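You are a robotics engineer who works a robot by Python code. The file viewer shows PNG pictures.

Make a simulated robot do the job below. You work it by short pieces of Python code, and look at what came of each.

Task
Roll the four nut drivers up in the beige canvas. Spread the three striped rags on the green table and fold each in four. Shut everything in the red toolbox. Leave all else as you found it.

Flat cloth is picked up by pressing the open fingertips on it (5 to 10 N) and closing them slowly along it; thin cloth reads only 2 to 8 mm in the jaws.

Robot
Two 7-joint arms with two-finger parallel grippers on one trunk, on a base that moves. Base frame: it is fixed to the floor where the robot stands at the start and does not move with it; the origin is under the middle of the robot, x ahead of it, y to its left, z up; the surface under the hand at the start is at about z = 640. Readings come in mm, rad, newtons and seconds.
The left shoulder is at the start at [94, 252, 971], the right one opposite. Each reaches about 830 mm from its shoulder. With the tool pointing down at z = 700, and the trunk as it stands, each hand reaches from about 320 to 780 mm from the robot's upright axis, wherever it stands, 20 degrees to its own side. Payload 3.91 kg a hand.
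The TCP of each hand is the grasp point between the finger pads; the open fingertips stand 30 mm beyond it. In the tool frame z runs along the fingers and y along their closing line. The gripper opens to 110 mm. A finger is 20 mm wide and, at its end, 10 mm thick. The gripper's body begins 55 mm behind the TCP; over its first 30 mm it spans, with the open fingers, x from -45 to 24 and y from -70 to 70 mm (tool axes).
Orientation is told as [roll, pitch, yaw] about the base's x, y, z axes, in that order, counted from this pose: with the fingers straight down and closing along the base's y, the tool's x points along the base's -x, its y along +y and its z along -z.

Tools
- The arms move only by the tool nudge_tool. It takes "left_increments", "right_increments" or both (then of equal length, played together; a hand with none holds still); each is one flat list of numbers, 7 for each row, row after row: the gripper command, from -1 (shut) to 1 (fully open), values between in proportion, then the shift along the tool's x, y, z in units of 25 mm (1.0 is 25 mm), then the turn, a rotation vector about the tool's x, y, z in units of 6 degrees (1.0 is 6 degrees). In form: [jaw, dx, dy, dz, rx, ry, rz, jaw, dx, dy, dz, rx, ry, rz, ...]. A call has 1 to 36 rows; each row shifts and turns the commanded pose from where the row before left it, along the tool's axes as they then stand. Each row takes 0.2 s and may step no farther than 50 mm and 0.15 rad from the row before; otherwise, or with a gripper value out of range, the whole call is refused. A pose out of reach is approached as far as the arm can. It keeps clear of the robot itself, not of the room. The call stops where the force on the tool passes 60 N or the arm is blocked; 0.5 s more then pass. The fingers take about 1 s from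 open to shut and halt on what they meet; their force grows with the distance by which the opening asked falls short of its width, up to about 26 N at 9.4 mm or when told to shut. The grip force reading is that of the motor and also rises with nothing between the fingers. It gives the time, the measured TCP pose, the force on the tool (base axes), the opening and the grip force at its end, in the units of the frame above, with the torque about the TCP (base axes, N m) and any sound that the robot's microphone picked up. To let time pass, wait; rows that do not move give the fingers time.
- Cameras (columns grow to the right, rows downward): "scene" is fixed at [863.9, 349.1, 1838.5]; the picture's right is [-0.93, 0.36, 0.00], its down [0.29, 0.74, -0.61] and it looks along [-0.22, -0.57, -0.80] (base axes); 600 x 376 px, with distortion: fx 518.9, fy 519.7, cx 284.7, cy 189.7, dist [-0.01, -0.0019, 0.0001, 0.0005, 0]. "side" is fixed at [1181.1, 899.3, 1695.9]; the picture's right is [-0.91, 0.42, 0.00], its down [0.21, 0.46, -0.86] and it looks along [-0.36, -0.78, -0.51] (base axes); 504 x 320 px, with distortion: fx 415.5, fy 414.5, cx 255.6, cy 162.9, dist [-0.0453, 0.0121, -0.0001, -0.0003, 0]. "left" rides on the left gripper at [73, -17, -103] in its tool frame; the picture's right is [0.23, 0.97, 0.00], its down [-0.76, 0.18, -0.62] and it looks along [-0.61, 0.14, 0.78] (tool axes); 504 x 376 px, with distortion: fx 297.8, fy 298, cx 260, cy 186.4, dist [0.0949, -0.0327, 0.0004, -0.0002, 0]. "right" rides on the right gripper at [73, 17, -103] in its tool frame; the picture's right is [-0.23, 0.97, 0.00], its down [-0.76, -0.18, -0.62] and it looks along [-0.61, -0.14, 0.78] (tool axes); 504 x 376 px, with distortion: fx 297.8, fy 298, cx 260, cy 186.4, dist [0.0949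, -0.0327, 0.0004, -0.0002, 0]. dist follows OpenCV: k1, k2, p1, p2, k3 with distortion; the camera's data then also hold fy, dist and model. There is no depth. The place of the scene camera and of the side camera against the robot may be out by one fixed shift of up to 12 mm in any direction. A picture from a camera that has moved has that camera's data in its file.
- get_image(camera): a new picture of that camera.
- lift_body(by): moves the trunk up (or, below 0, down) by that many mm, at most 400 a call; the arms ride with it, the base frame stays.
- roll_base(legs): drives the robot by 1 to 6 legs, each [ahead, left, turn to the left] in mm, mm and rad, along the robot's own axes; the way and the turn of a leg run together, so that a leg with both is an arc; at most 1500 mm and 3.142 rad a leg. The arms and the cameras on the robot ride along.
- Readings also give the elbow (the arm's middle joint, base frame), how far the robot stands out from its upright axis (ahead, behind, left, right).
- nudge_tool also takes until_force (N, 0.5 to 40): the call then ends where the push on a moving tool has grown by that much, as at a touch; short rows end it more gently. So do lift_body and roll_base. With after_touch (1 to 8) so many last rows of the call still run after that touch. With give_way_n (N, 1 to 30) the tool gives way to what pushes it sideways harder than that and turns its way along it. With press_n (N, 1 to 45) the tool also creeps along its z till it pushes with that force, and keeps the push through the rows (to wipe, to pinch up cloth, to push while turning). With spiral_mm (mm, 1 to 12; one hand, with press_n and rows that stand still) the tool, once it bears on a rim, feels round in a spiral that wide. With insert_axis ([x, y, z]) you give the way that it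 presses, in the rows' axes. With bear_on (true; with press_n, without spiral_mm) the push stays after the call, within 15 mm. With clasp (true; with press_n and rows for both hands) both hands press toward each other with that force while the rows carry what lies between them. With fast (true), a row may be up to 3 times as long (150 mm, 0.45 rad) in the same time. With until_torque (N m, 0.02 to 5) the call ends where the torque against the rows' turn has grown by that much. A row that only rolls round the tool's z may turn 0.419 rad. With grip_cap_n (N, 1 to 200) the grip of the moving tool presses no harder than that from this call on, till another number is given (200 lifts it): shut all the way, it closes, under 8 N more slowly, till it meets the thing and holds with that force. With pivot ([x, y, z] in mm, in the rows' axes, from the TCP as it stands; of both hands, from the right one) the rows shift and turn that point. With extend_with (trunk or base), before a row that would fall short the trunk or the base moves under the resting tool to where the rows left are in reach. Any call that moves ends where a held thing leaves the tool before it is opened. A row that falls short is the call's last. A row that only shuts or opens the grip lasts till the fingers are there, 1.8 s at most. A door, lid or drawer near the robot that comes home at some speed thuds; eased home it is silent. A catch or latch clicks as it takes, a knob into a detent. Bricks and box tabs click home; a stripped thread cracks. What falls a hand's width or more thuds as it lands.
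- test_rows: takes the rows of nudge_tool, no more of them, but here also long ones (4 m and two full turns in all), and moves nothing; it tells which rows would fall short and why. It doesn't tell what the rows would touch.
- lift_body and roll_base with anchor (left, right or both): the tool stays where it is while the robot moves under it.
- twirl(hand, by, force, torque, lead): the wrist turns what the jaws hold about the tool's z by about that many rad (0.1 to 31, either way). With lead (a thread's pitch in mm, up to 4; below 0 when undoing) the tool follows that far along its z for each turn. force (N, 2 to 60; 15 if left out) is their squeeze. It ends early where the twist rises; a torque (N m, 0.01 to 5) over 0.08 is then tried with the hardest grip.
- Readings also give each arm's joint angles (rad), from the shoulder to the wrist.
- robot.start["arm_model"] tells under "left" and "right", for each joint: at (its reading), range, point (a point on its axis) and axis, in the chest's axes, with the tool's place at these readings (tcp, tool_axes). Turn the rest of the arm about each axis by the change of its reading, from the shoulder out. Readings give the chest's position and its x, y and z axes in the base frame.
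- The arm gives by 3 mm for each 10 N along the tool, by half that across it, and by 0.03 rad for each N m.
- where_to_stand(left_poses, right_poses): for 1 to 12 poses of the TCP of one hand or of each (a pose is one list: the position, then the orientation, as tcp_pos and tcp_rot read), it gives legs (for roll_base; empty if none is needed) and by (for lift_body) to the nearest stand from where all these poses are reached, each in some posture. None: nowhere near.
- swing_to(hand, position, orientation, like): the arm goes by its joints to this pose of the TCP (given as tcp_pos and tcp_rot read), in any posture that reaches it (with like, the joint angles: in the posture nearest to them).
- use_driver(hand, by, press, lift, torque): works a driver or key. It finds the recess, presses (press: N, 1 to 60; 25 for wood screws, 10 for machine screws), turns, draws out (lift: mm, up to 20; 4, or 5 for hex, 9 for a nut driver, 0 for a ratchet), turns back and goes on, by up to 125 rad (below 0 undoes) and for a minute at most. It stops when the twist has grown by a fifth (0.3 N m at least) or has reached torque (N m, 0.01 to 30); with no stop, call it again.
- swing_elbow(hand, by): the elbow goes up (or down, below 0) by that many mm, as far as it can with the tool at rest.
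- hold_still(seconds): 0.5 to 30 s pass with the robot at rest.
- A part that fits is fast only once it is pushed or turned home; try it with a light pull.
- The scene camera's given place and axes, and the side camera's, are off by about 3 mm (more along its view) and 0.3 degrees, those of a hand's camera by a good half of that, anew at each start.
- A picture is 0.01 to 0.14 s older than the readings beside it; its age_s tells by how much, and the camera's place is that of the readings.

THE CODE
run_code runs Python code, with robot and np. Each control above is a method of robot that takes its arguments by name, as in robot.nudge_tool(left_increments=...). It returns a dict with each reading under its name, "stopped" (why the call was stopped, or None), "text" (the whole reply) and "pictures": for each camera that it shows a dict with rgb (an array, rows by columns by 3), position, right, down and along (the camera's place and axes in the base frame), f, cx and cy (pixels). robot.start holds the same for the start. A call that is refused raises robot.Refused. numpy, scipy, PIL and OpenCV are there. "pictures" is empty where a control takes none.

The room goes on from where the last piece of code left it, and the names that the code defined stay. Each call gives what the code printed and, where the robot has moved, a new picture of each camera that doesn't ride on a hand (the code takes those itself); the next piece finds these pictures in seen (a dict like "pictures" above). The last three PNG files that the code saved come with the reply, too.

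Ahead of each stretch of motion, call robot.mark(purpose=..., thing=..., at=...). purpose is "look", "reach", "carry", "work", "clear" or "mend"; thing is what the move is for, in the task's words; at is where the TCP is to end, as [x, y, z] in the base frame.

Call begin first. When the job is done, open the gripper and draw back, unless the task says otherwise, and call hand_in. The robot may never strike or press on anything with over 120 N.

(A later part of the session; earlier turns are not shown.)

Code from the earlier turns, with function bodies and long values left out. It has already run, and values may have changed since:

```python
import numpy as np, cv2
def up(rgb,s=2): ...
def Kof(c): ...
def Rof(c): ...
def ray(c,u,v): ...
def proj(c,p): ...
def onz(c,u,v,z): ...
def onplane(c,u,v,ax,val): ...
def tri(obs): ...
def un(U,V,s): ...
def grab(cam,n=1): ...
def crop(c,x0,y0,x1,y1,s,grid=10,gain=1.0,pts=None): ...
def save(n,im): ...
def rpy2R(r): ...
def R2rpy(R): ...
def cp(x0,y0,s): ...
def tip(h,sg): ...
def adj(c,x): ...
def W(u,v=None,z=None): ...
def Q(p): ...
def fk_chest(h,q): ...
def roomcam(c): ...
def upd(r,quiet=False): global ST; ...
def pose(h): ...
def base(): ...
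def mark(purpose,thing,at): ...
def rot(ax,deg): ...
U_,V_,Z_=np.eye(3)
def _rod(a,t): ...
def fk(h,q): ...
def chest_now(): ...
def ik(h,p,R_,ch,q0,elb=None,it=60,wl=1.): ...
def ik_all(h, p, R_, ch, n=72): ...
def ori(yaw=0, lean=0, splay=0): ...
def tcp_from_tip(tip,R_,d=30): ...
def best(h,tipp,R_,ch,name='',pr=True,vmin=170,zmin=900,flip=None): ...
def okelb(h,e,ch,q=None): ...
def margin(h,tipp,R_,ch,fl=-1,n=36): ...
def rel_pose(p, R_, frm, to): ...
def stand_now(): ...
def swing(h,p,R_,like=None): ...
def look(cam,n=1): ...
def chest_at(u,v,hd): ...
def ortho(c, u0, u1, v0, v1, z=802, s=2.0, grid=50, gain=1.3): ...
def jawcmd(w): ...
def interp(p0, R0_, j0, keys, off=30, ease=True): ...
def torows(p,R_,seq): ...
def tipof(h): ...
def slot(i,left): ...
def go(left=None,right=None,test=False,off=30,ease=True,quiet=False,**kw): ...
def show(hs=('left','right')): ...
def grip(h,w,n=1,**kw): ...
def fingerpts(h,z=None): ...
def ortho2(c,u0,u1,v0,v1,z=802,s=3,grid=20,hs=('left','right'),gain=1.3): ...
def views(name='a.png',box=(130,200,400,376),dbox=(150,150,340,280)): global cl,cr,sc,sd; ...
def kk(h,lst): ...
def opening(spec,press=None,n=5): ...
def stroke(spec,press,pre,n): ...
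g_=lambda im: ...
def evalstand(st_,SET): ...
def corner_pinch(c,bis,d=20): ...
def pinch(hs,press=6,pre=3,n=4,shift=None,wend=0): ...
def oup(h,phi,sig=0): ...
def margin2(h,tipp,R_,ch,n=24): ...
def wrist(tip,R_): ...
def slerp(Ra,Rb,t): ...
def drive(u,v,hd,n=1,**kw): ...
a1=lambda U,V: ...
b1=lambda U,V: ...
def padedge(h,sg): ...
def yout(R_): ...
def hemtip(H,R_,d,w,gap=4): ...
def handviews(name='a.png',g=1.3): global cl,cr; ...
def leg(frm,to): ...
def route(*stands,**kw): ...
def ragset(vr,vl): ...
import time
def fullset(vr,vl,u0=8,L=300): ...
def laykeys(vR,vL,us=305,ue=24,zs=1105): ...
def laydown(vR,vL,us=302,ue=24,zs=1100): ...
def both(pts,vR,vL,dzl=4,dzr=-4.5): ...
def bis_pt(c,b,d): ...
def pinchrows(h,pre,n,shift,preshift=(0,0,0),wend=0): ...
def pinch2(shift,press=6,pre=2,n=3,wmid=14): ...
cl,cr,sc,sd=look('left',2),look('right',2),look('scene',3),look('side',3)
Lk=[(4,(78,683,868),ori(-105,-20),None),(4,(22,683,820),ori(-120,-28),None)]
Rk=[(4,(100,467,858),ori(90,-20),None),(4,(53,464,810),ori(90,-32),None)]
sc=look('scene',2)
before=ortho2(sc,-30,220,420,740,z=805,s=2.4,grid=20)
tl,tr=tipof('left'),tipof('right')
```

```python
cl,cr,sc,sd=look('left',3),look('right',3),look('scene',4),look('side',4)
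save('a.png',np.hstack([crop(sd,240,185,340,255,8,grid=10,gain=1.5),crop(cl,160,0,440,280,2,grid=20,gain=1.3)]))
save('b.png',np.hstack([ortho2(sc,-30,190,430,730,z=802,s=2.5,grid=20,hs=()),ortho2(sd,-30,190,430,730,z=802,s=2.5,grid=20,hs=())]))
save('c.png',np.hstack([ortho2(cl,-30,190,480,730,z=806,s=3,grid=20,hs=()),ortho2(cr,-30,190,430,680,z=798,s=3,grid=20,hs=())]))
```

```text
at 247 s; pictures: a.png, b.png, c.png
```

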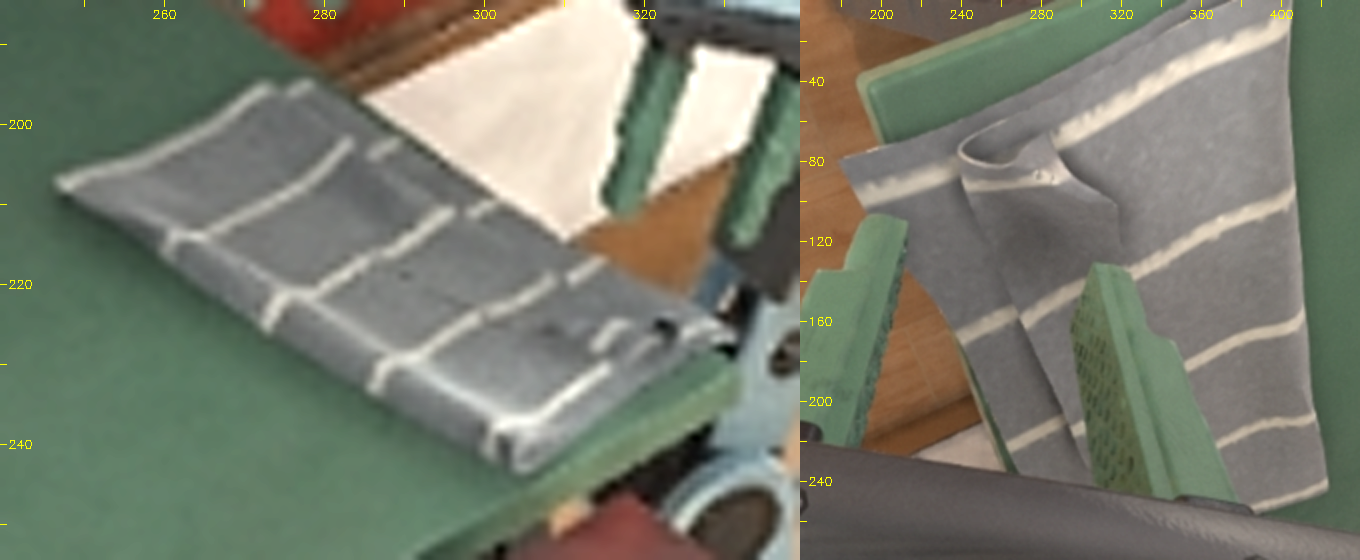

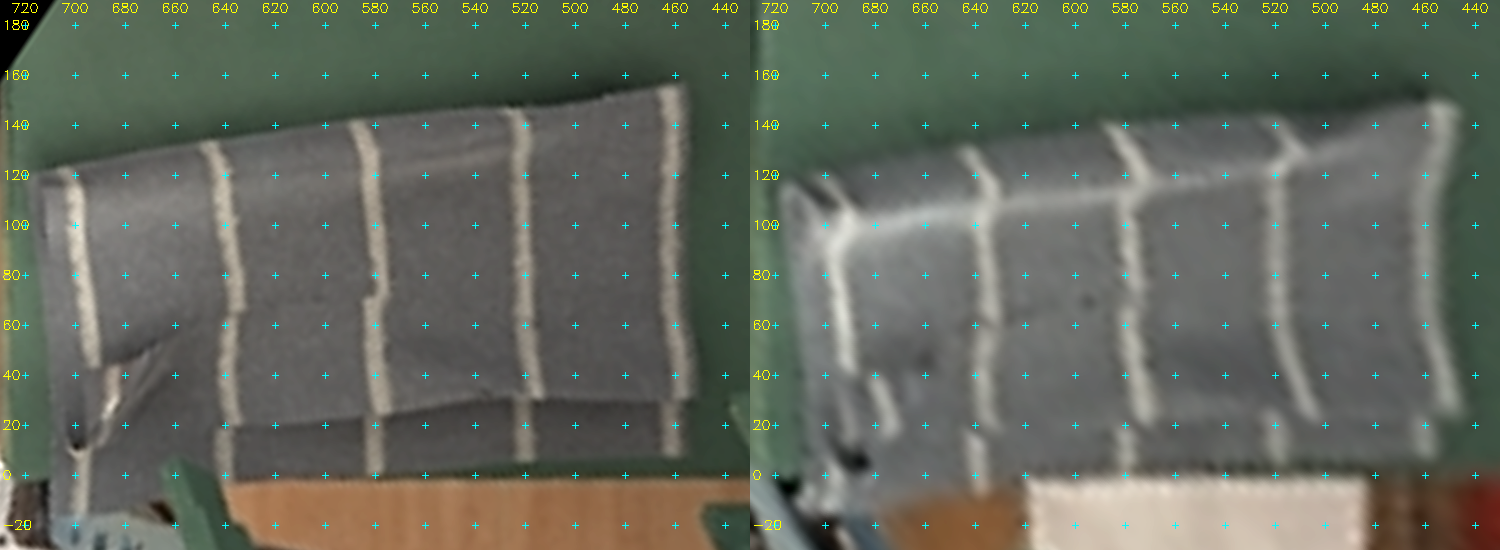

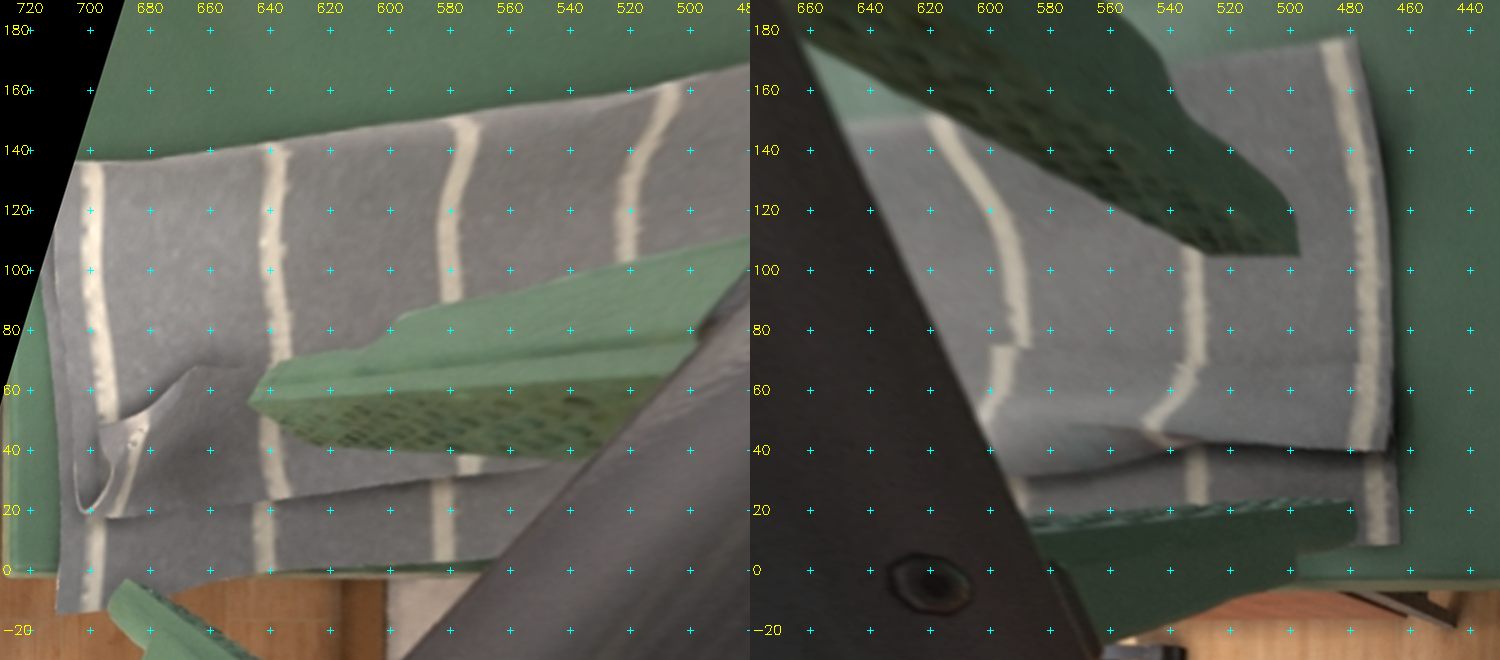

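```python
Lk=[(5,(104,690,842),ori(-86,-4),44),(3,(109,690,808),ori(-82.5),44)]
Rk=[(5,(133,502,834),ori(96,-4),44),(3,(139,505,799.5),ori(97.5),44)]
r=go(left=Lk,right=Rk,test=True)
mark('mend','middle line of the grey striped rag',(124,597,834))
r=go(left=Lk,right=Rk)
handviews('a.png')
```

```text
8 rows: every row is in reach
t 249.1 stopped: None | base [-274.6  633.3] -8.0
  left tip [109.1 690.4 807.9] z [-0.0, 0.0, -1.0] F [-3.8 -5.4  0.3] w 43.8 g 0.1 elb [   6.  980. 1010.] q [0.9, 0.5, -1.2, 1.9, 0.8, -1.7, -0.1]
  right tip [138.4 504.5 797.9] z [-0.0, 0.0, -1.0] F [ 2.8 -3.5 -1.9] w 45.8 g 0.0 elb [ -58.  267. 1019.] q [1.0, 0.3, -1.2, 1.6, 0.8, -1.6, -0.7]
  >> stops so far: 1, the hardest at 111 N
    left None tip [109.1 690.4 807.9] miss [ 0.2  0.3 -0.1] 0.3
    right None tip [138.4 504.5 797.9] miss [-0.5 -0.6 -1.6] 0.3
at 249 s; pictures: scene, side, a.png
```

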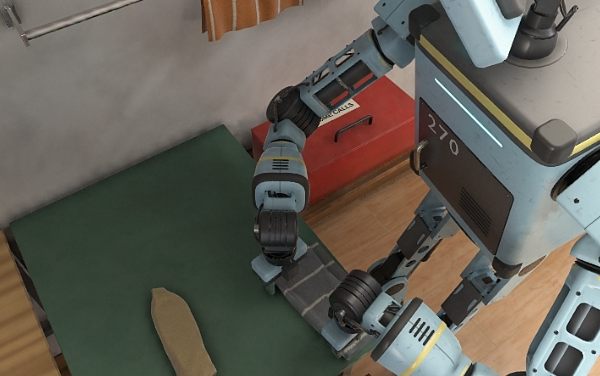

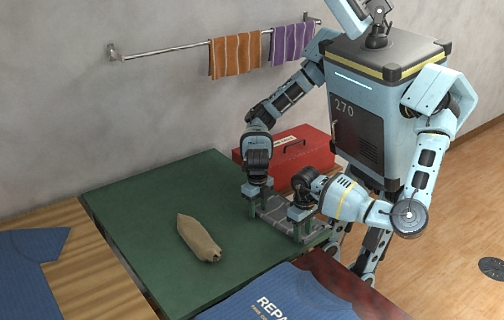

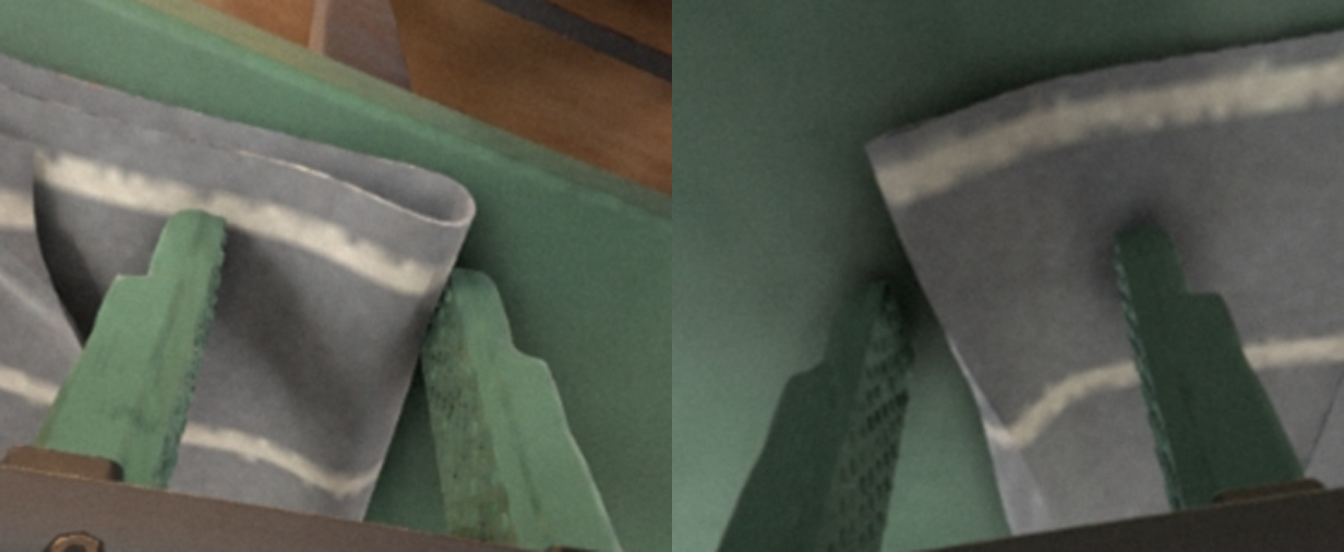

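```python
tl,tr=tipof('left'),tipof('right')
e=np.array([.99,.13,0])
r=go(left=[(3,tl+14*e+(0,0,-.5),None,14),(1,None,None,0),(2,None,None,0)],right=[(3,tr+12*e+(0,0,.5),None,14),(1,None,None,0),(2,None,None,0)],ease=False)
handviews('a.png')
```

```text
t 251.0 stopped: None | base [-274.6  633.3] -8.0
  left tip [123.  692.4 807.3] z [-0.0, 0.01, -1.0] F [-3.9 -5.3  0.4] w 2.4 g 25.9 elb [  10.  978. 1013.] q [0.9, 0.5, -1.1, 1.8, 0.8, -1.7, -0.2]
  right tip [150.9 506.3 799.7] z [-0.0, -0.0, -1.0] F [ 2.3 -3.3  0.4] w 8.6 g 25.0 elb [ -51.  274. 1023.] q [1.1, 0.3, -1.2, 1.5, 0.9, -1.6, -0.8]
  >> stops so far: 1, the hardest at 111 N
    left None tip [123.  692.4 807.3] miss [ 0.1  0.1 -0.1] 0.2
    right None tip [150.9 506.3 799.7] miss [0.7 0.4 1.3] 0.2
at 251 s; pictures: scene, side, a.png
```

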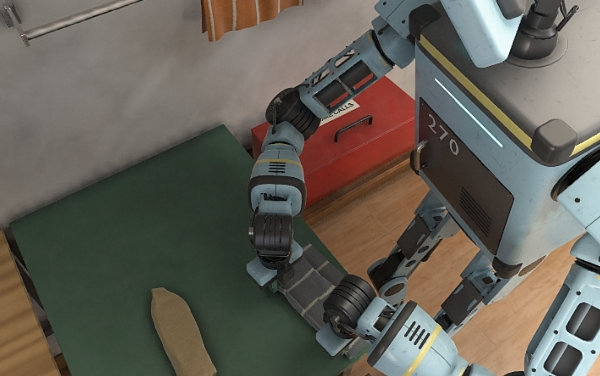

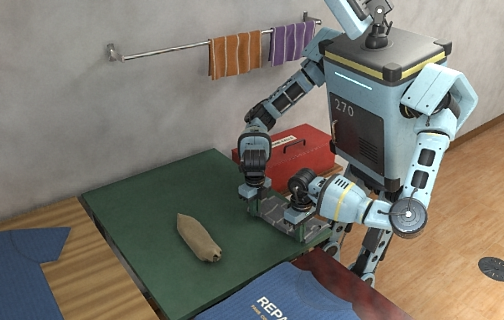

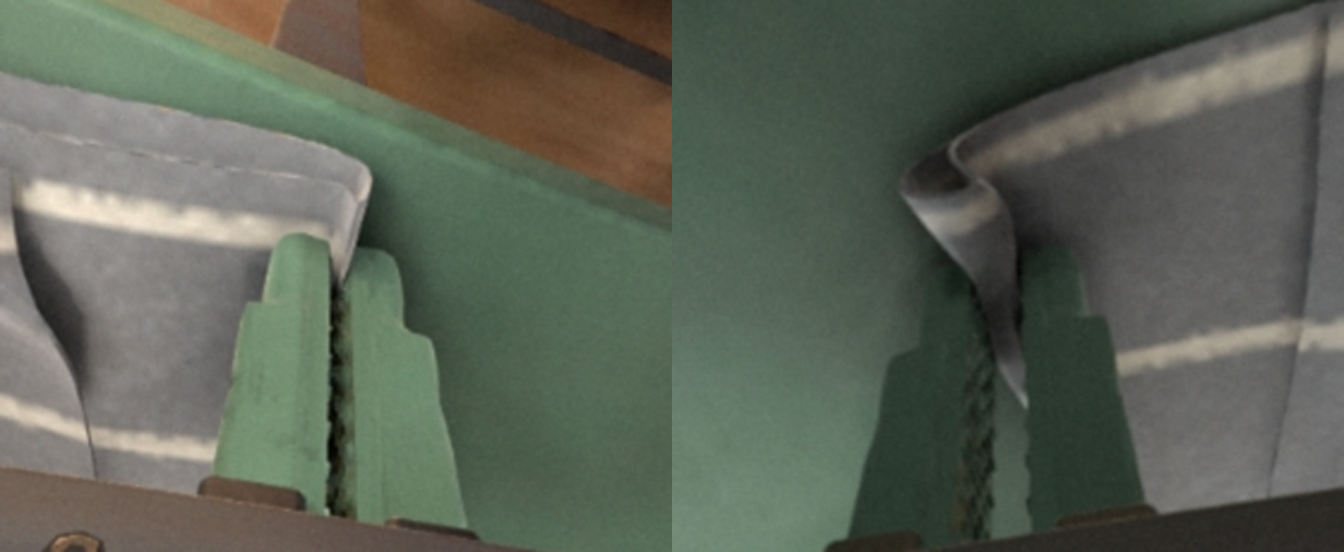

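```python
Lk=[(4,(185,691,885),ori(-86,-12),None),(6,(292,690,972),ori(-90,-28),None)]
Rk=[(4,(200,504.5,877),ori(94,-12),None),(6,(294,503.5,964),ori(90,-28),None)]
r=go(left=Lk,right=Rk,test=True)
mark('mend','grey striped rag, first fold',(280,597,994))
r=go(left=Lk,right=Rk)
time.sleep(1.5)
views(box=(150,220,350,376),dbox=(180,150,340,290))
```

```text
10 rows: every row is in reach
t 253.6 stopped: None | base [-274.6  633.3] -8.0
  left tip [291.9 691.2 973.4] z [0.47, 0.0, -0.88] F [-3.9 -5.1  0. ] w 2.4 g 26.5 elb [  72.  968. 1095.] q [1.3, 0.5, -1.1, 1.8, 0.7, -1.7, -0.4]
  right tip [294.1 503.1 963.1] z [0.47, 0.0, -0.88] F [ 2.  -2.4 -2.1] w 2.7 g 25.7 elb [  -5.  276. 1087.] q [1.3, 0.3, -1.1, 1.5, 0.7, -1.6, -0.7]
  >> stops so far: 1, the hardest at 111 N
    left None tip [291.9 691.2 973.4] miss [-0.2  1.1  1.3] 0.3
    right None tip [294.1 503.1 963.1] miss [ 0.1 -0.4 -0.9] 0.1
at 256 s; pictures: scene, side, a.png
```

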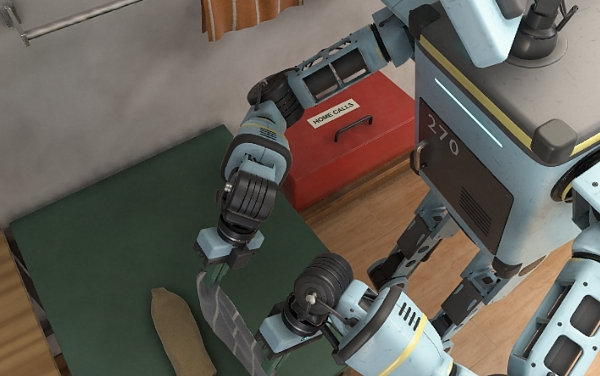

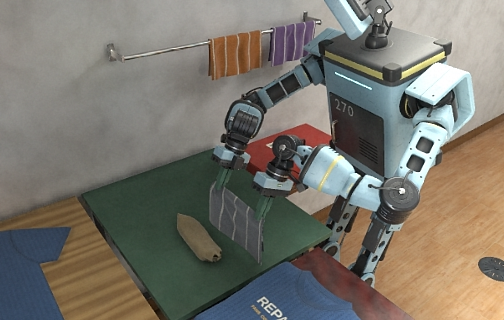

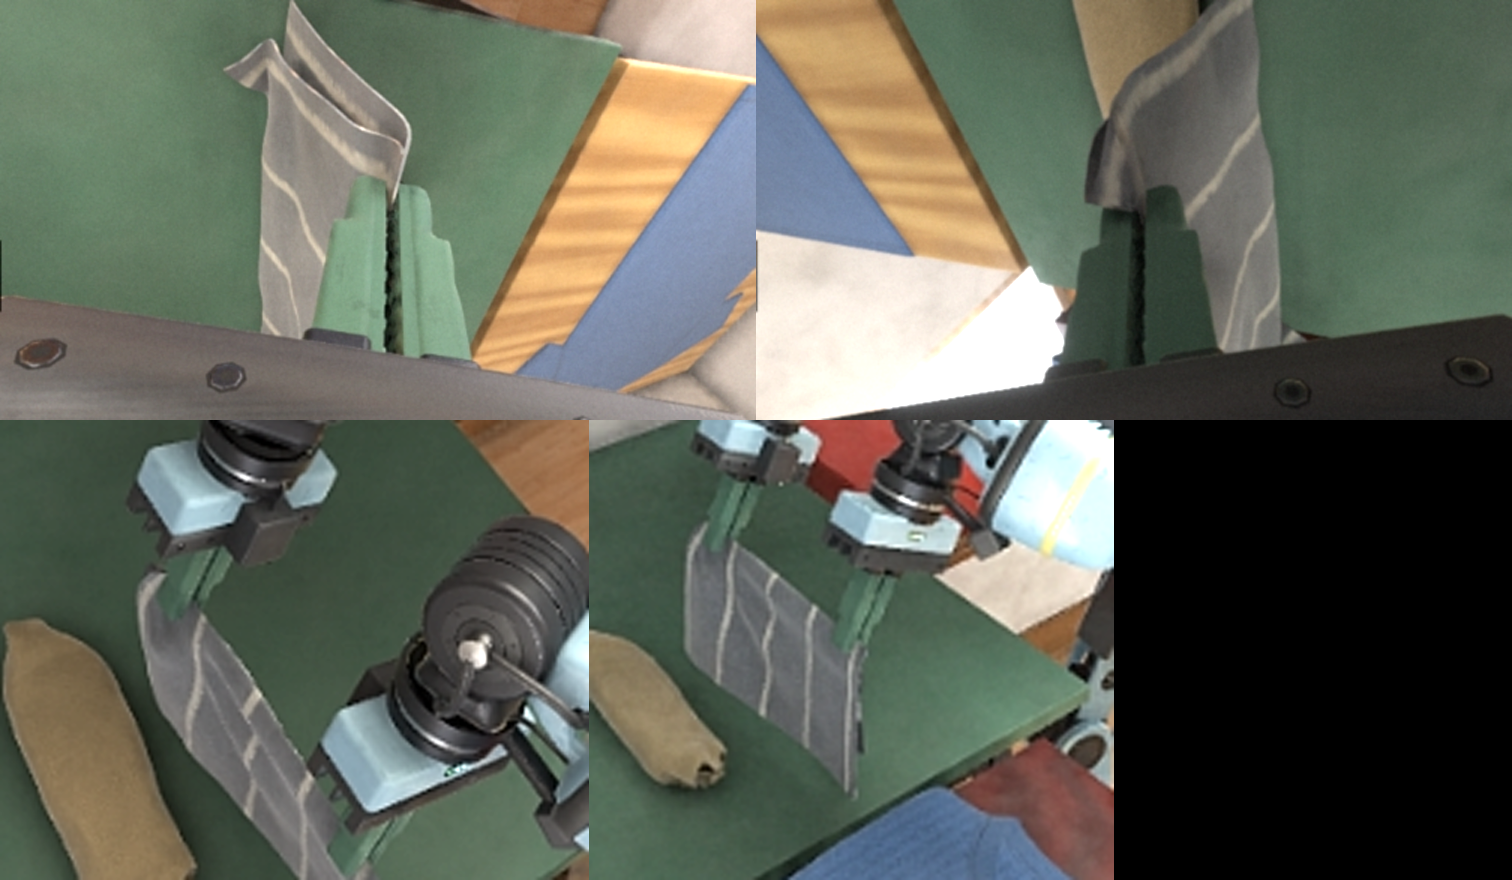

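```python
def both2(pts,vR,vL,dzl=4.3,dzr=-4.3):
    return [(n,(u,vL,z+dzl),ori(-90,l),None) for n,u,z,l in pts],[(n,(u,vR,z+dzr),ori(90,l),None) for n,u,z,l in pts]
Lk,Rk=both2([(2,280,944,-30),(2,243,920,-32),(3,186,864,-35),(2,135,828,-38),(3,76,814,-40)],503.5,690)
r=go(left=Lk,right=Rk,test=True)
mark('work','grey striped rag, first fold',(57,597,837))
r=go(left=Lk,right=Rk)
time.sleep(1)
views(box=(200,200,430,376),dbox=(200,160,350,280))
save('b.png',np.hstack([ortho2(c,20,260,430,730,z=803,s=2.5,grid=20) for c in(sc,sd)]))
```

```text
12 rows: every row is in reach
t 258.6 stopped: None | base [-274.7  633.3] -8.0
  left tip [ 75.7 689.6 817.7] z [0.64, -0.0, -0.77] F [-3.5 -4.7  0.7] w 2.4 g 26.0 elb [-32. 997. 986.] q [0.8, 0.5, -1.5, 2.2, -0.1, -1.7, 0.1]
  right tip [ 76.1 503.1 810.3] z [0.64, 0.0, -0.77] F [ 2.5 -2.1 -1.8] w 2.7 g 25.8 elb [-155.  207.  980.] q [0.8, 0.5, -1.4, 2.1, -0.1, -1.5, -0.2]
  >> stops so far: 1, the hardest at 111 N
    left None tip [ 75.7 689.6 817.7] miss [-0.2 -0.4 -0.6] 0.2
    right None tip [ 76.1 503.1 810.3] miss [ 0.1 -0.4  0.6] 0.1
at 259 s; pictures: scene, side, a.png, b.png
```

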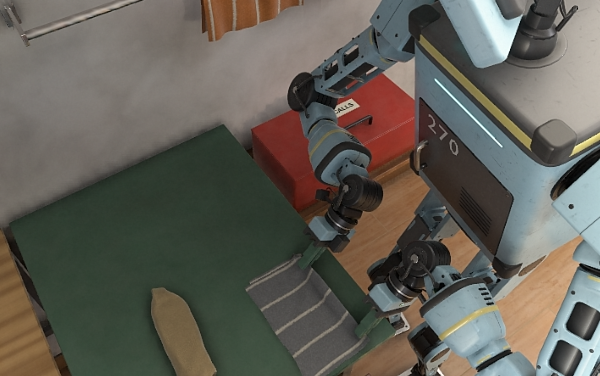

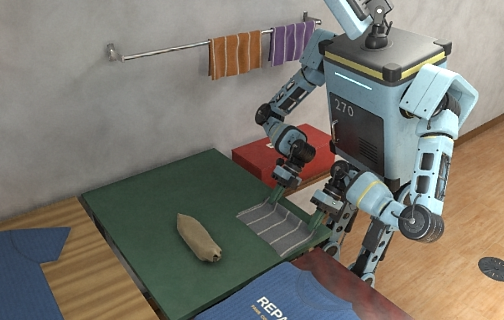

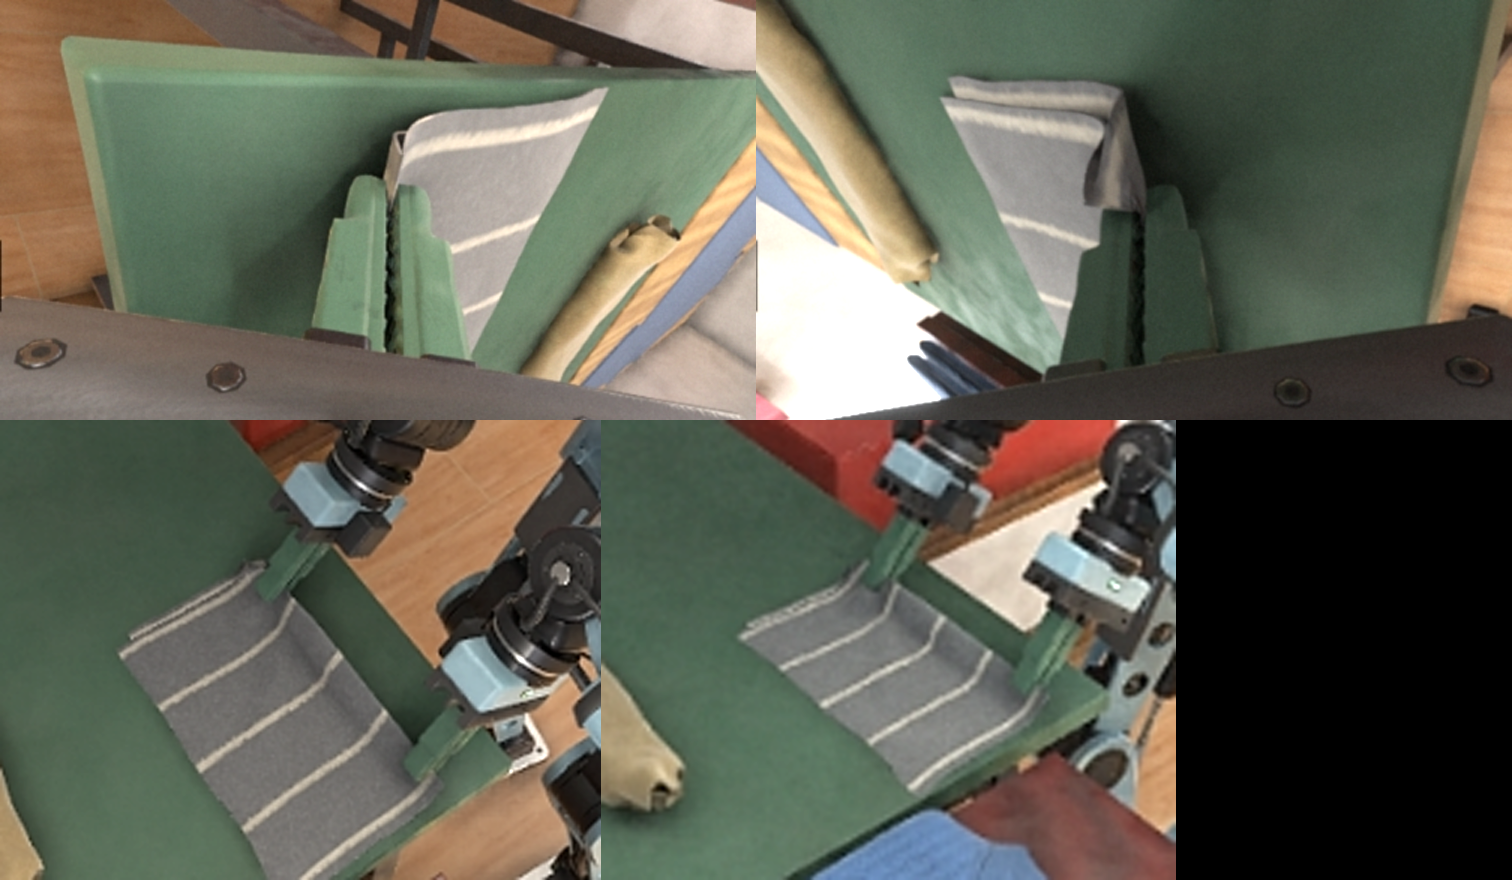

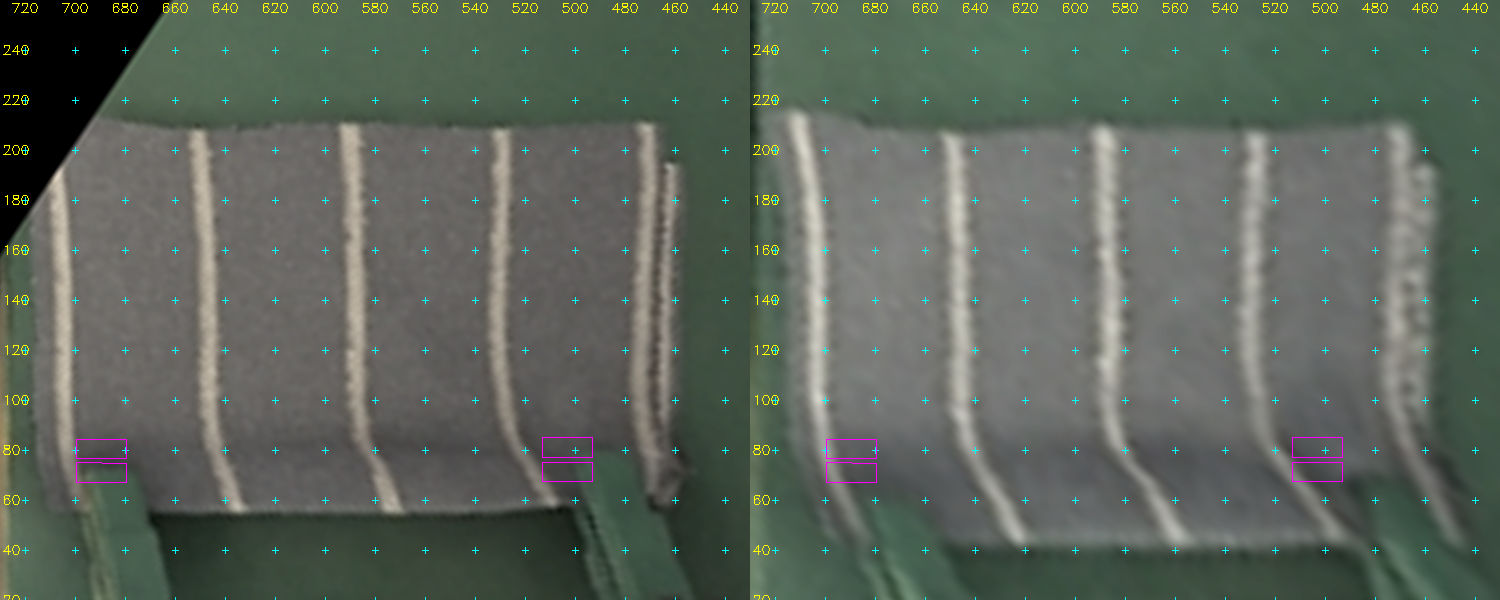

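```python
tl,tr=tipof('left'),tipof('right')
Lk=[(3,tl+(-8,0,14),None,38),(2,tl+(-8,0,44),ori(-97,-30),44),(5,(140,655,872),ori(-140,-10),52),(5,(188,589,836),ori(-180,5),56)]
Rk=[(3,tr+(-8,0,14),None,38),(2,tr+(-12,0,44),ori(83,-32),44),(5,(62,535,864),ori(42,-20),52),(5,(68,592,829),ori(0,-10),56)]
r=go(left=Lk,right=Rk,test=True)
if 'every row' in r['text']:
    mark('reach','middle of the halved grey rag',(128,590,862))
    r=go(left=Lk,right=Rk)
    cl,cr,sc,sd=look('left',2),look('right',2),look('scene',2),look('side',2)
    save('a.png',np.hstack([ortho2(cl,90,250,450,730,z=808,s=2.7,grid=20,hs=('left',)),ortho2(cr,10,170,450,730,z=800,s=2.7,grid=20,hs=('right',))]))
    handviews('b.png')
```

```text
17 rows: every row is in reach
t 262.6 stopped: None | base [-274.7  633.2] -8.0
  left tip [188.5 589.3 836.3] z [-0.09, 0.0, -1.0] F [-5.9 -6.  -0.4] w 55.0 g 0.0 elb [  81.  869. 1084.] q [1.3, 0.2, -1.4, 1.3, 1.2, -1.6, -1.9]
  right tip [ 68.  591.8 828.5] z [0.17, -0.0, -0.98] F [ 0.6 -2.6 -0.5] w 55.4 g 0.0 elb [-168.  388.  925.] q [0.5, -0.0, -0.9, 1.9, 0.1, -1.9, 0.8]
  >> stops so far: 1, the hardest at 111 N
    left None tip [188.5 589.3 836.3] miss [0.5 0.3 0.3] 0.3
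    right None tip [ 68.  591.8 828.5] miss [ 0.  -0.2 -0.5] 0.2
at 263 s; pictures: scene, side, a.png, b.png
```

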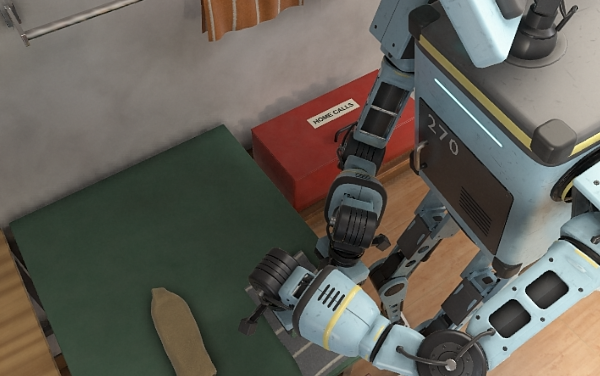

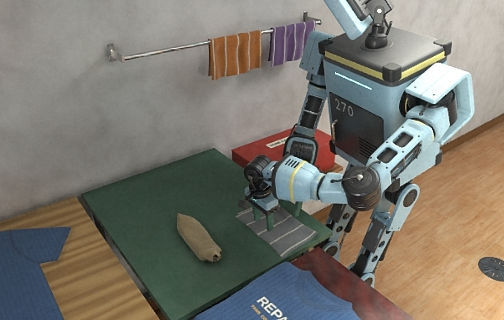

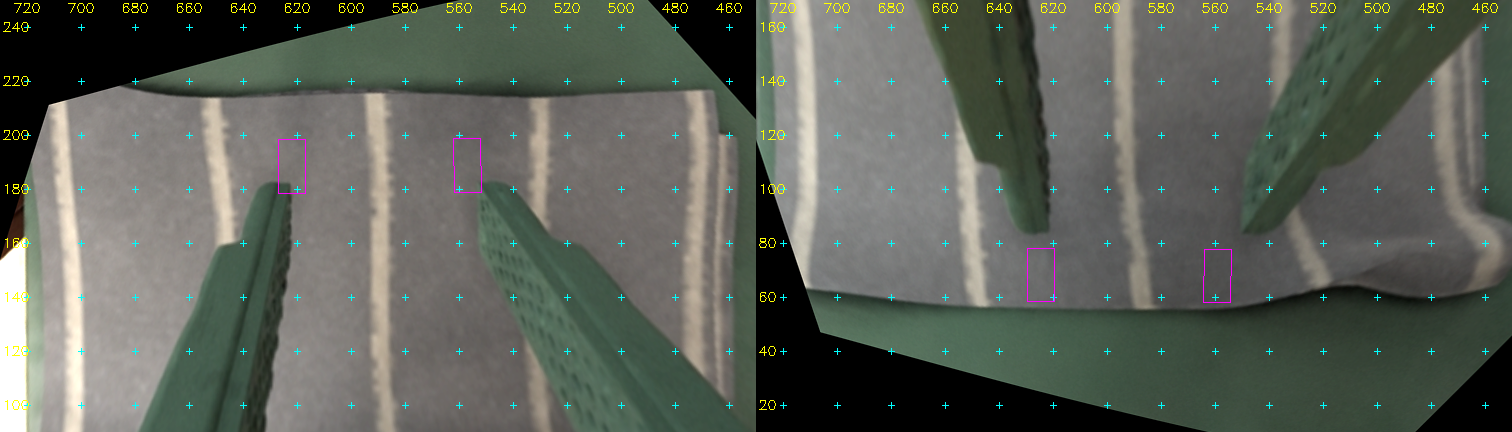

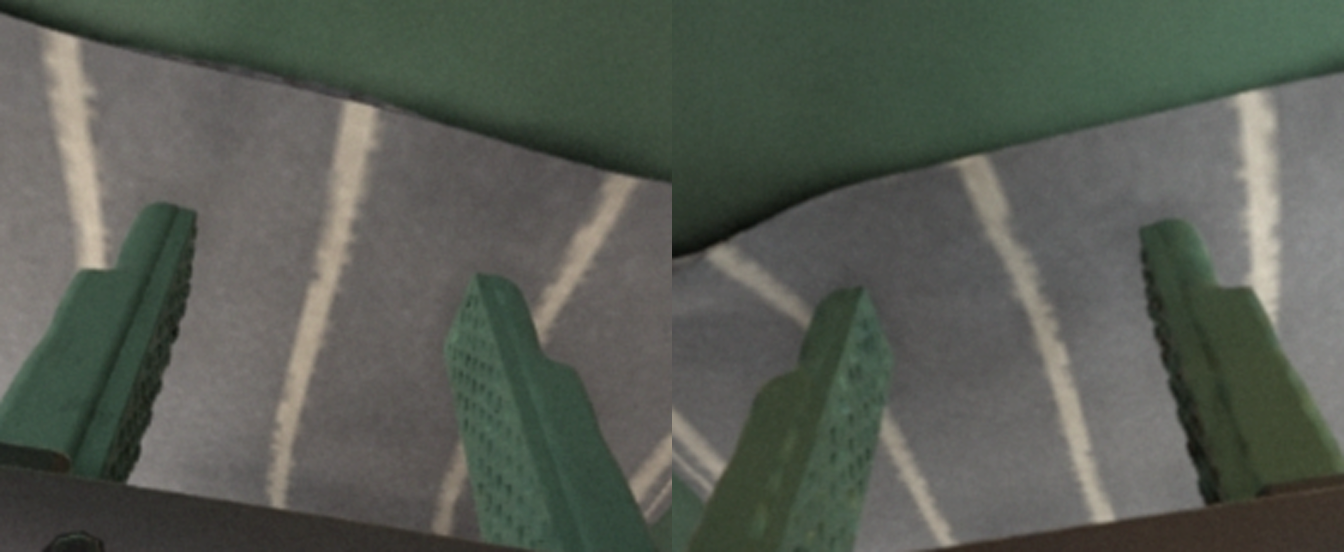

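```python
r=go(left=[(3,(196,589.5,810),ori(-180,5),56)],right=[(3,(74,592,802.5),ori(0,-10),56)])
def pinch3(hs,press=7,pre=2,n=3,wmid=14,wig=.6):
    # closing ramp with a tiny shift (pure grip rows are slow), then one full shut
    return pinch2({h:wig*n*np.cross(pose(h)[1][:,1],Z_) for h in hs},press,pre,n,wmid)
r=pinch2({'left':(2,0,0),'right':(2,0,0)},press=7,pre=2,n=4)
handviews('a.png')
```

```text
t 263.5 stopped: None | base [-274.6  633.3] -8.0
  left tip [195.9 589.9 809.7] z [-0.09, 0.0, -1.0] F [-5.9 -6.  -0.4] w 55.0 g 0.1 elb [  76.  861. 1076.] q [1.3, 0.2, -1.4, 1.2, 1.1, -1.5, -2.0]
  right tip [ 74.2 592.  802.6] z [0.18, -0.0, -0.98] F [ 0.6 -2.2 -0.4] w 55.4 g 0.0 elb [-172.  386.  923.] q [0.5, -0.0, -0.9, 1.8, 0.1, -1.9, 0.8]
  >> stops so far: 1, the hardest at 111 N
    left None tip [195.9 589.9 809.7] miss [-0.1  0.4 -0.3] 0.2
    right None tip [ 74.2 592.  802.6] miss [0.1 0.1 0.1] 0.1
t 270.9 stopped: None | base [-274.8  633.2] -8.0
  left tip [197.3 588.8 807.1] z [-0.08, -0.01, -1.0] F [-6.2 -5.7  9.1] w 2.6 g 25.4 elb [  75.  860. 1074.] q [1.3, 0.2, -1.4, 1.2, 1.1, -1.5, -2.0]
  right tip [ 76.5 593.2 800.4] z [0.18, -0.0, -0.98] F [-1.1 -2.8  7.6] w 5.4 g 2.8 elb [-171.  386.  924.] q [0.5, -0.0, -0.9, 1.8, 0.1, -1.8, 0.8]
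  >> stops so far: 1, the hardest at 111 N
at 271 s; pictures: scene, side, a.png
```

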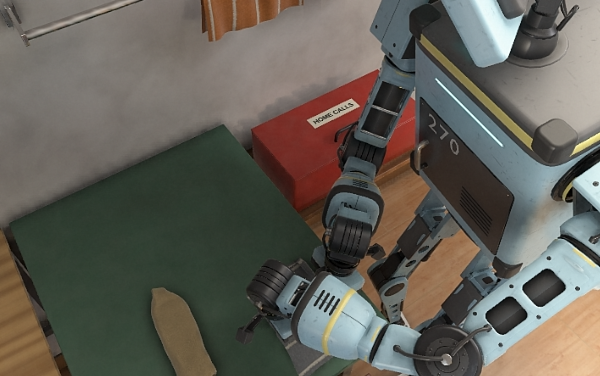

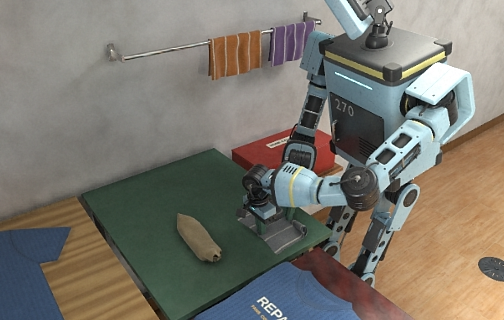

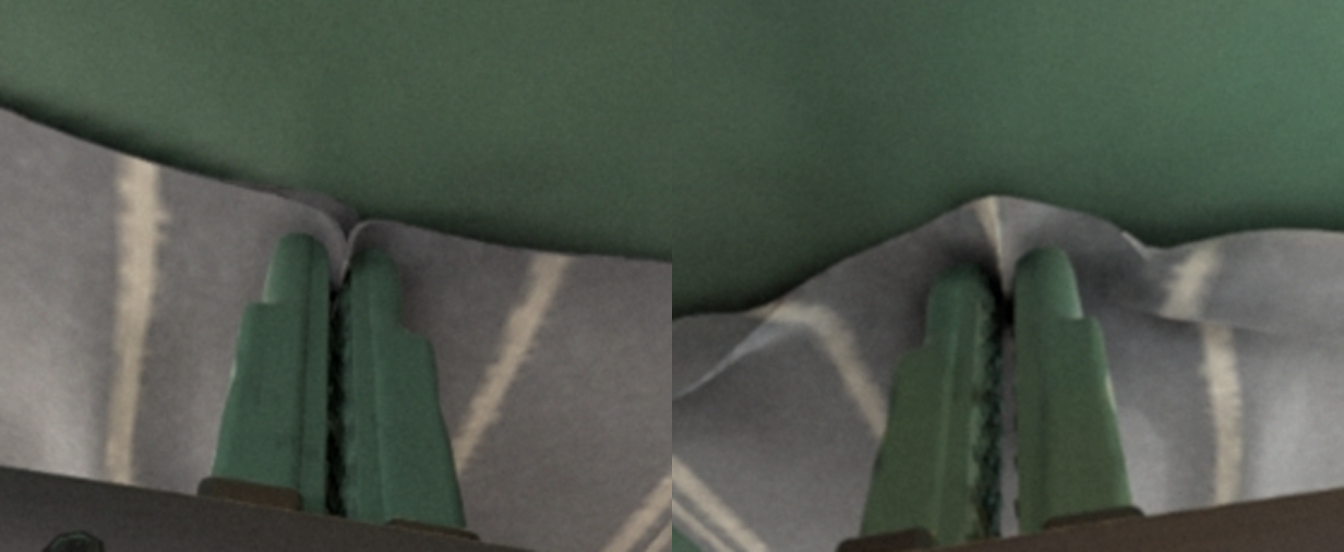

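```python
Lk=[(4,(207,584,850),ori(-180,2),None)]
Rk=[(4,(86,588,843),ori(0,-15),None)]
r=go(left=Lk,right=Rk,test=True)
mark('work','grey striped rag, second fold',(200,560,965))
r=go(left=Lk,right=Rk)
views(box=(220,220,400,376),dbox=(210,160,340,270))
```

```text
4 rows: every row is in reach
t 272.9 stopped: None | base [-274.6  633.3] -8.0
  left tip [207.1 585.  845.3] z [-0.04, 0.01, -1.0] F [-6.2 -6.  -0.5] w 2.6 g 25.3 elb [  85.  862. 1091.] q [1.3, 0.2, -1.4, 1.3, 1.1, -1.6, -1.9]
  right tip [ 86.8 587.7 840.3] z [0.26, 0.0, -0.97] F [ 0.8 -2.2 -0.9] w 2.2 g 26.3 elb [-164.  383.  926.] q [0.5, -0.0, -0.9, 1.9, 0.1, -1.9, 0.8]
  >> stops so far: 1, the hardest at 111 N
    left None tip [207.1 585.  845.3] miss [ 0.2  0.9 -4.7] 0.4
    right None tip [ 86.8 587.7 840.3] miss [ 0.8 -0.3 -2.7] 0.3
at 273 s; pictures: scene, side, a.png
```

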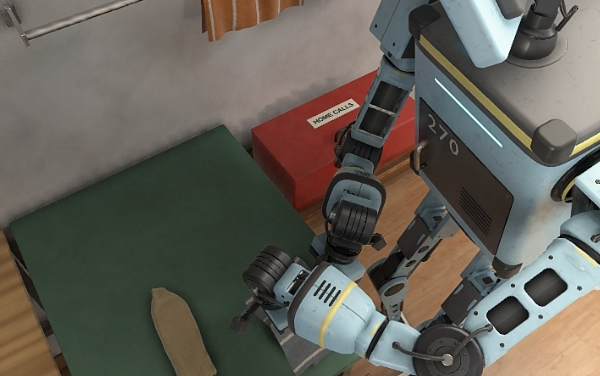

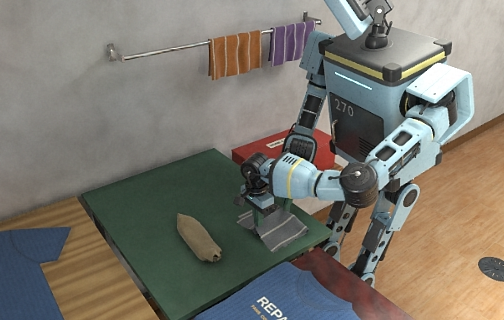

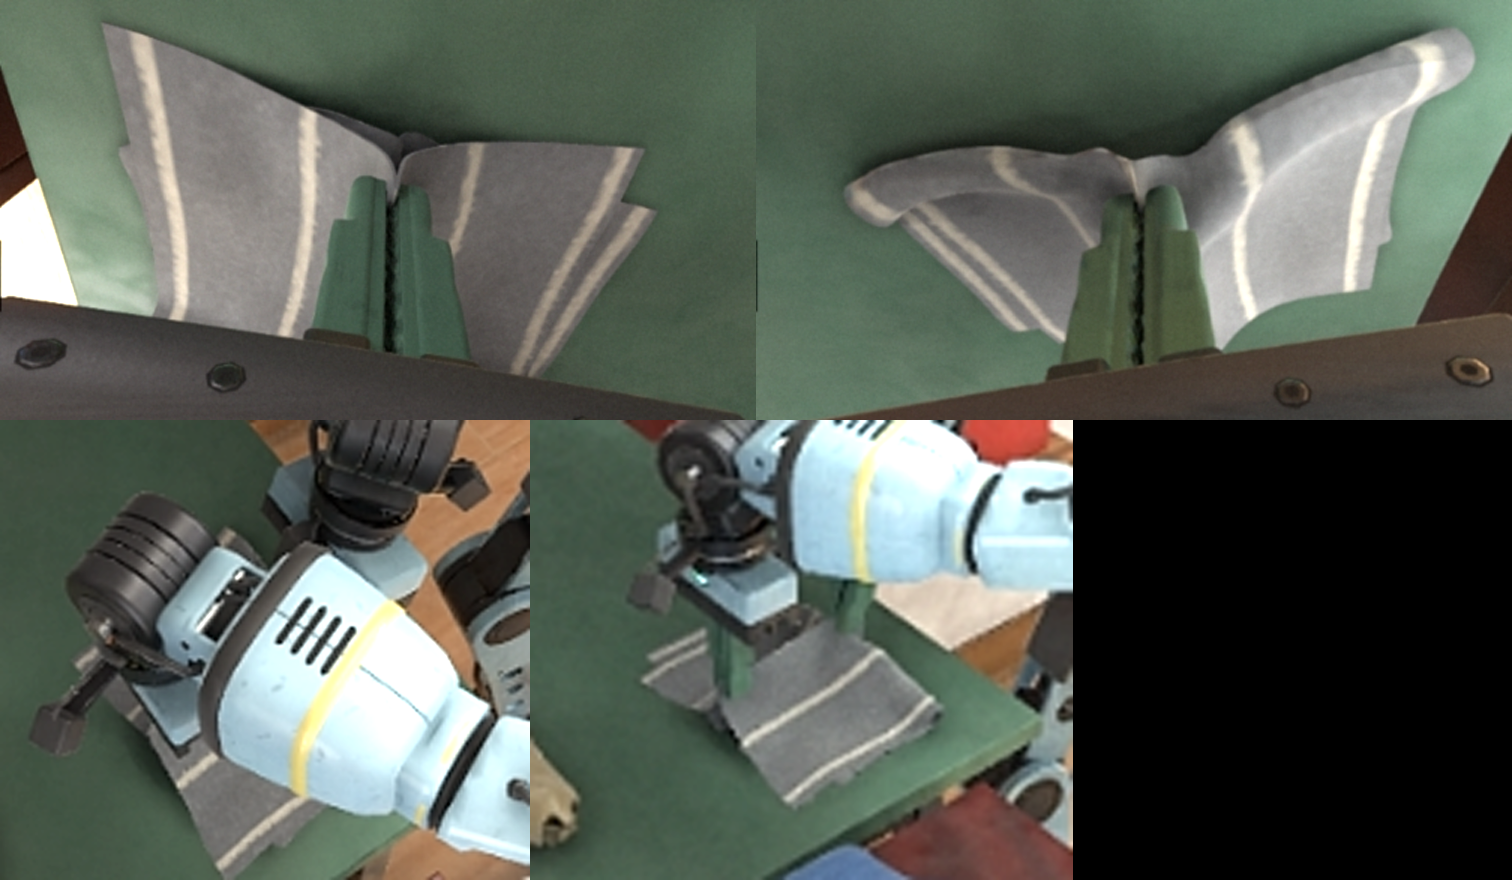

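```python
cl,cr,sc,sd=look('left',3),look('right',3),look('scene',3),look('side',4)
save('a.png',np.hstack([crop(cl,170,40,370,170,5,grid=0,gain=1.8),crop(sd,228,195,298,260,10,grid=10,gain=1.7)]))
save('b.png',np.hstack([ortho2(cl,60,260,450,730,z=807,s=2.7,grid=20,hs=()),ortho2(cr,30,230,450,730,z=799,s=2.7,grid=20,hs=())]))
```

```text
at 273 s; pictures: a.png, b.png
```

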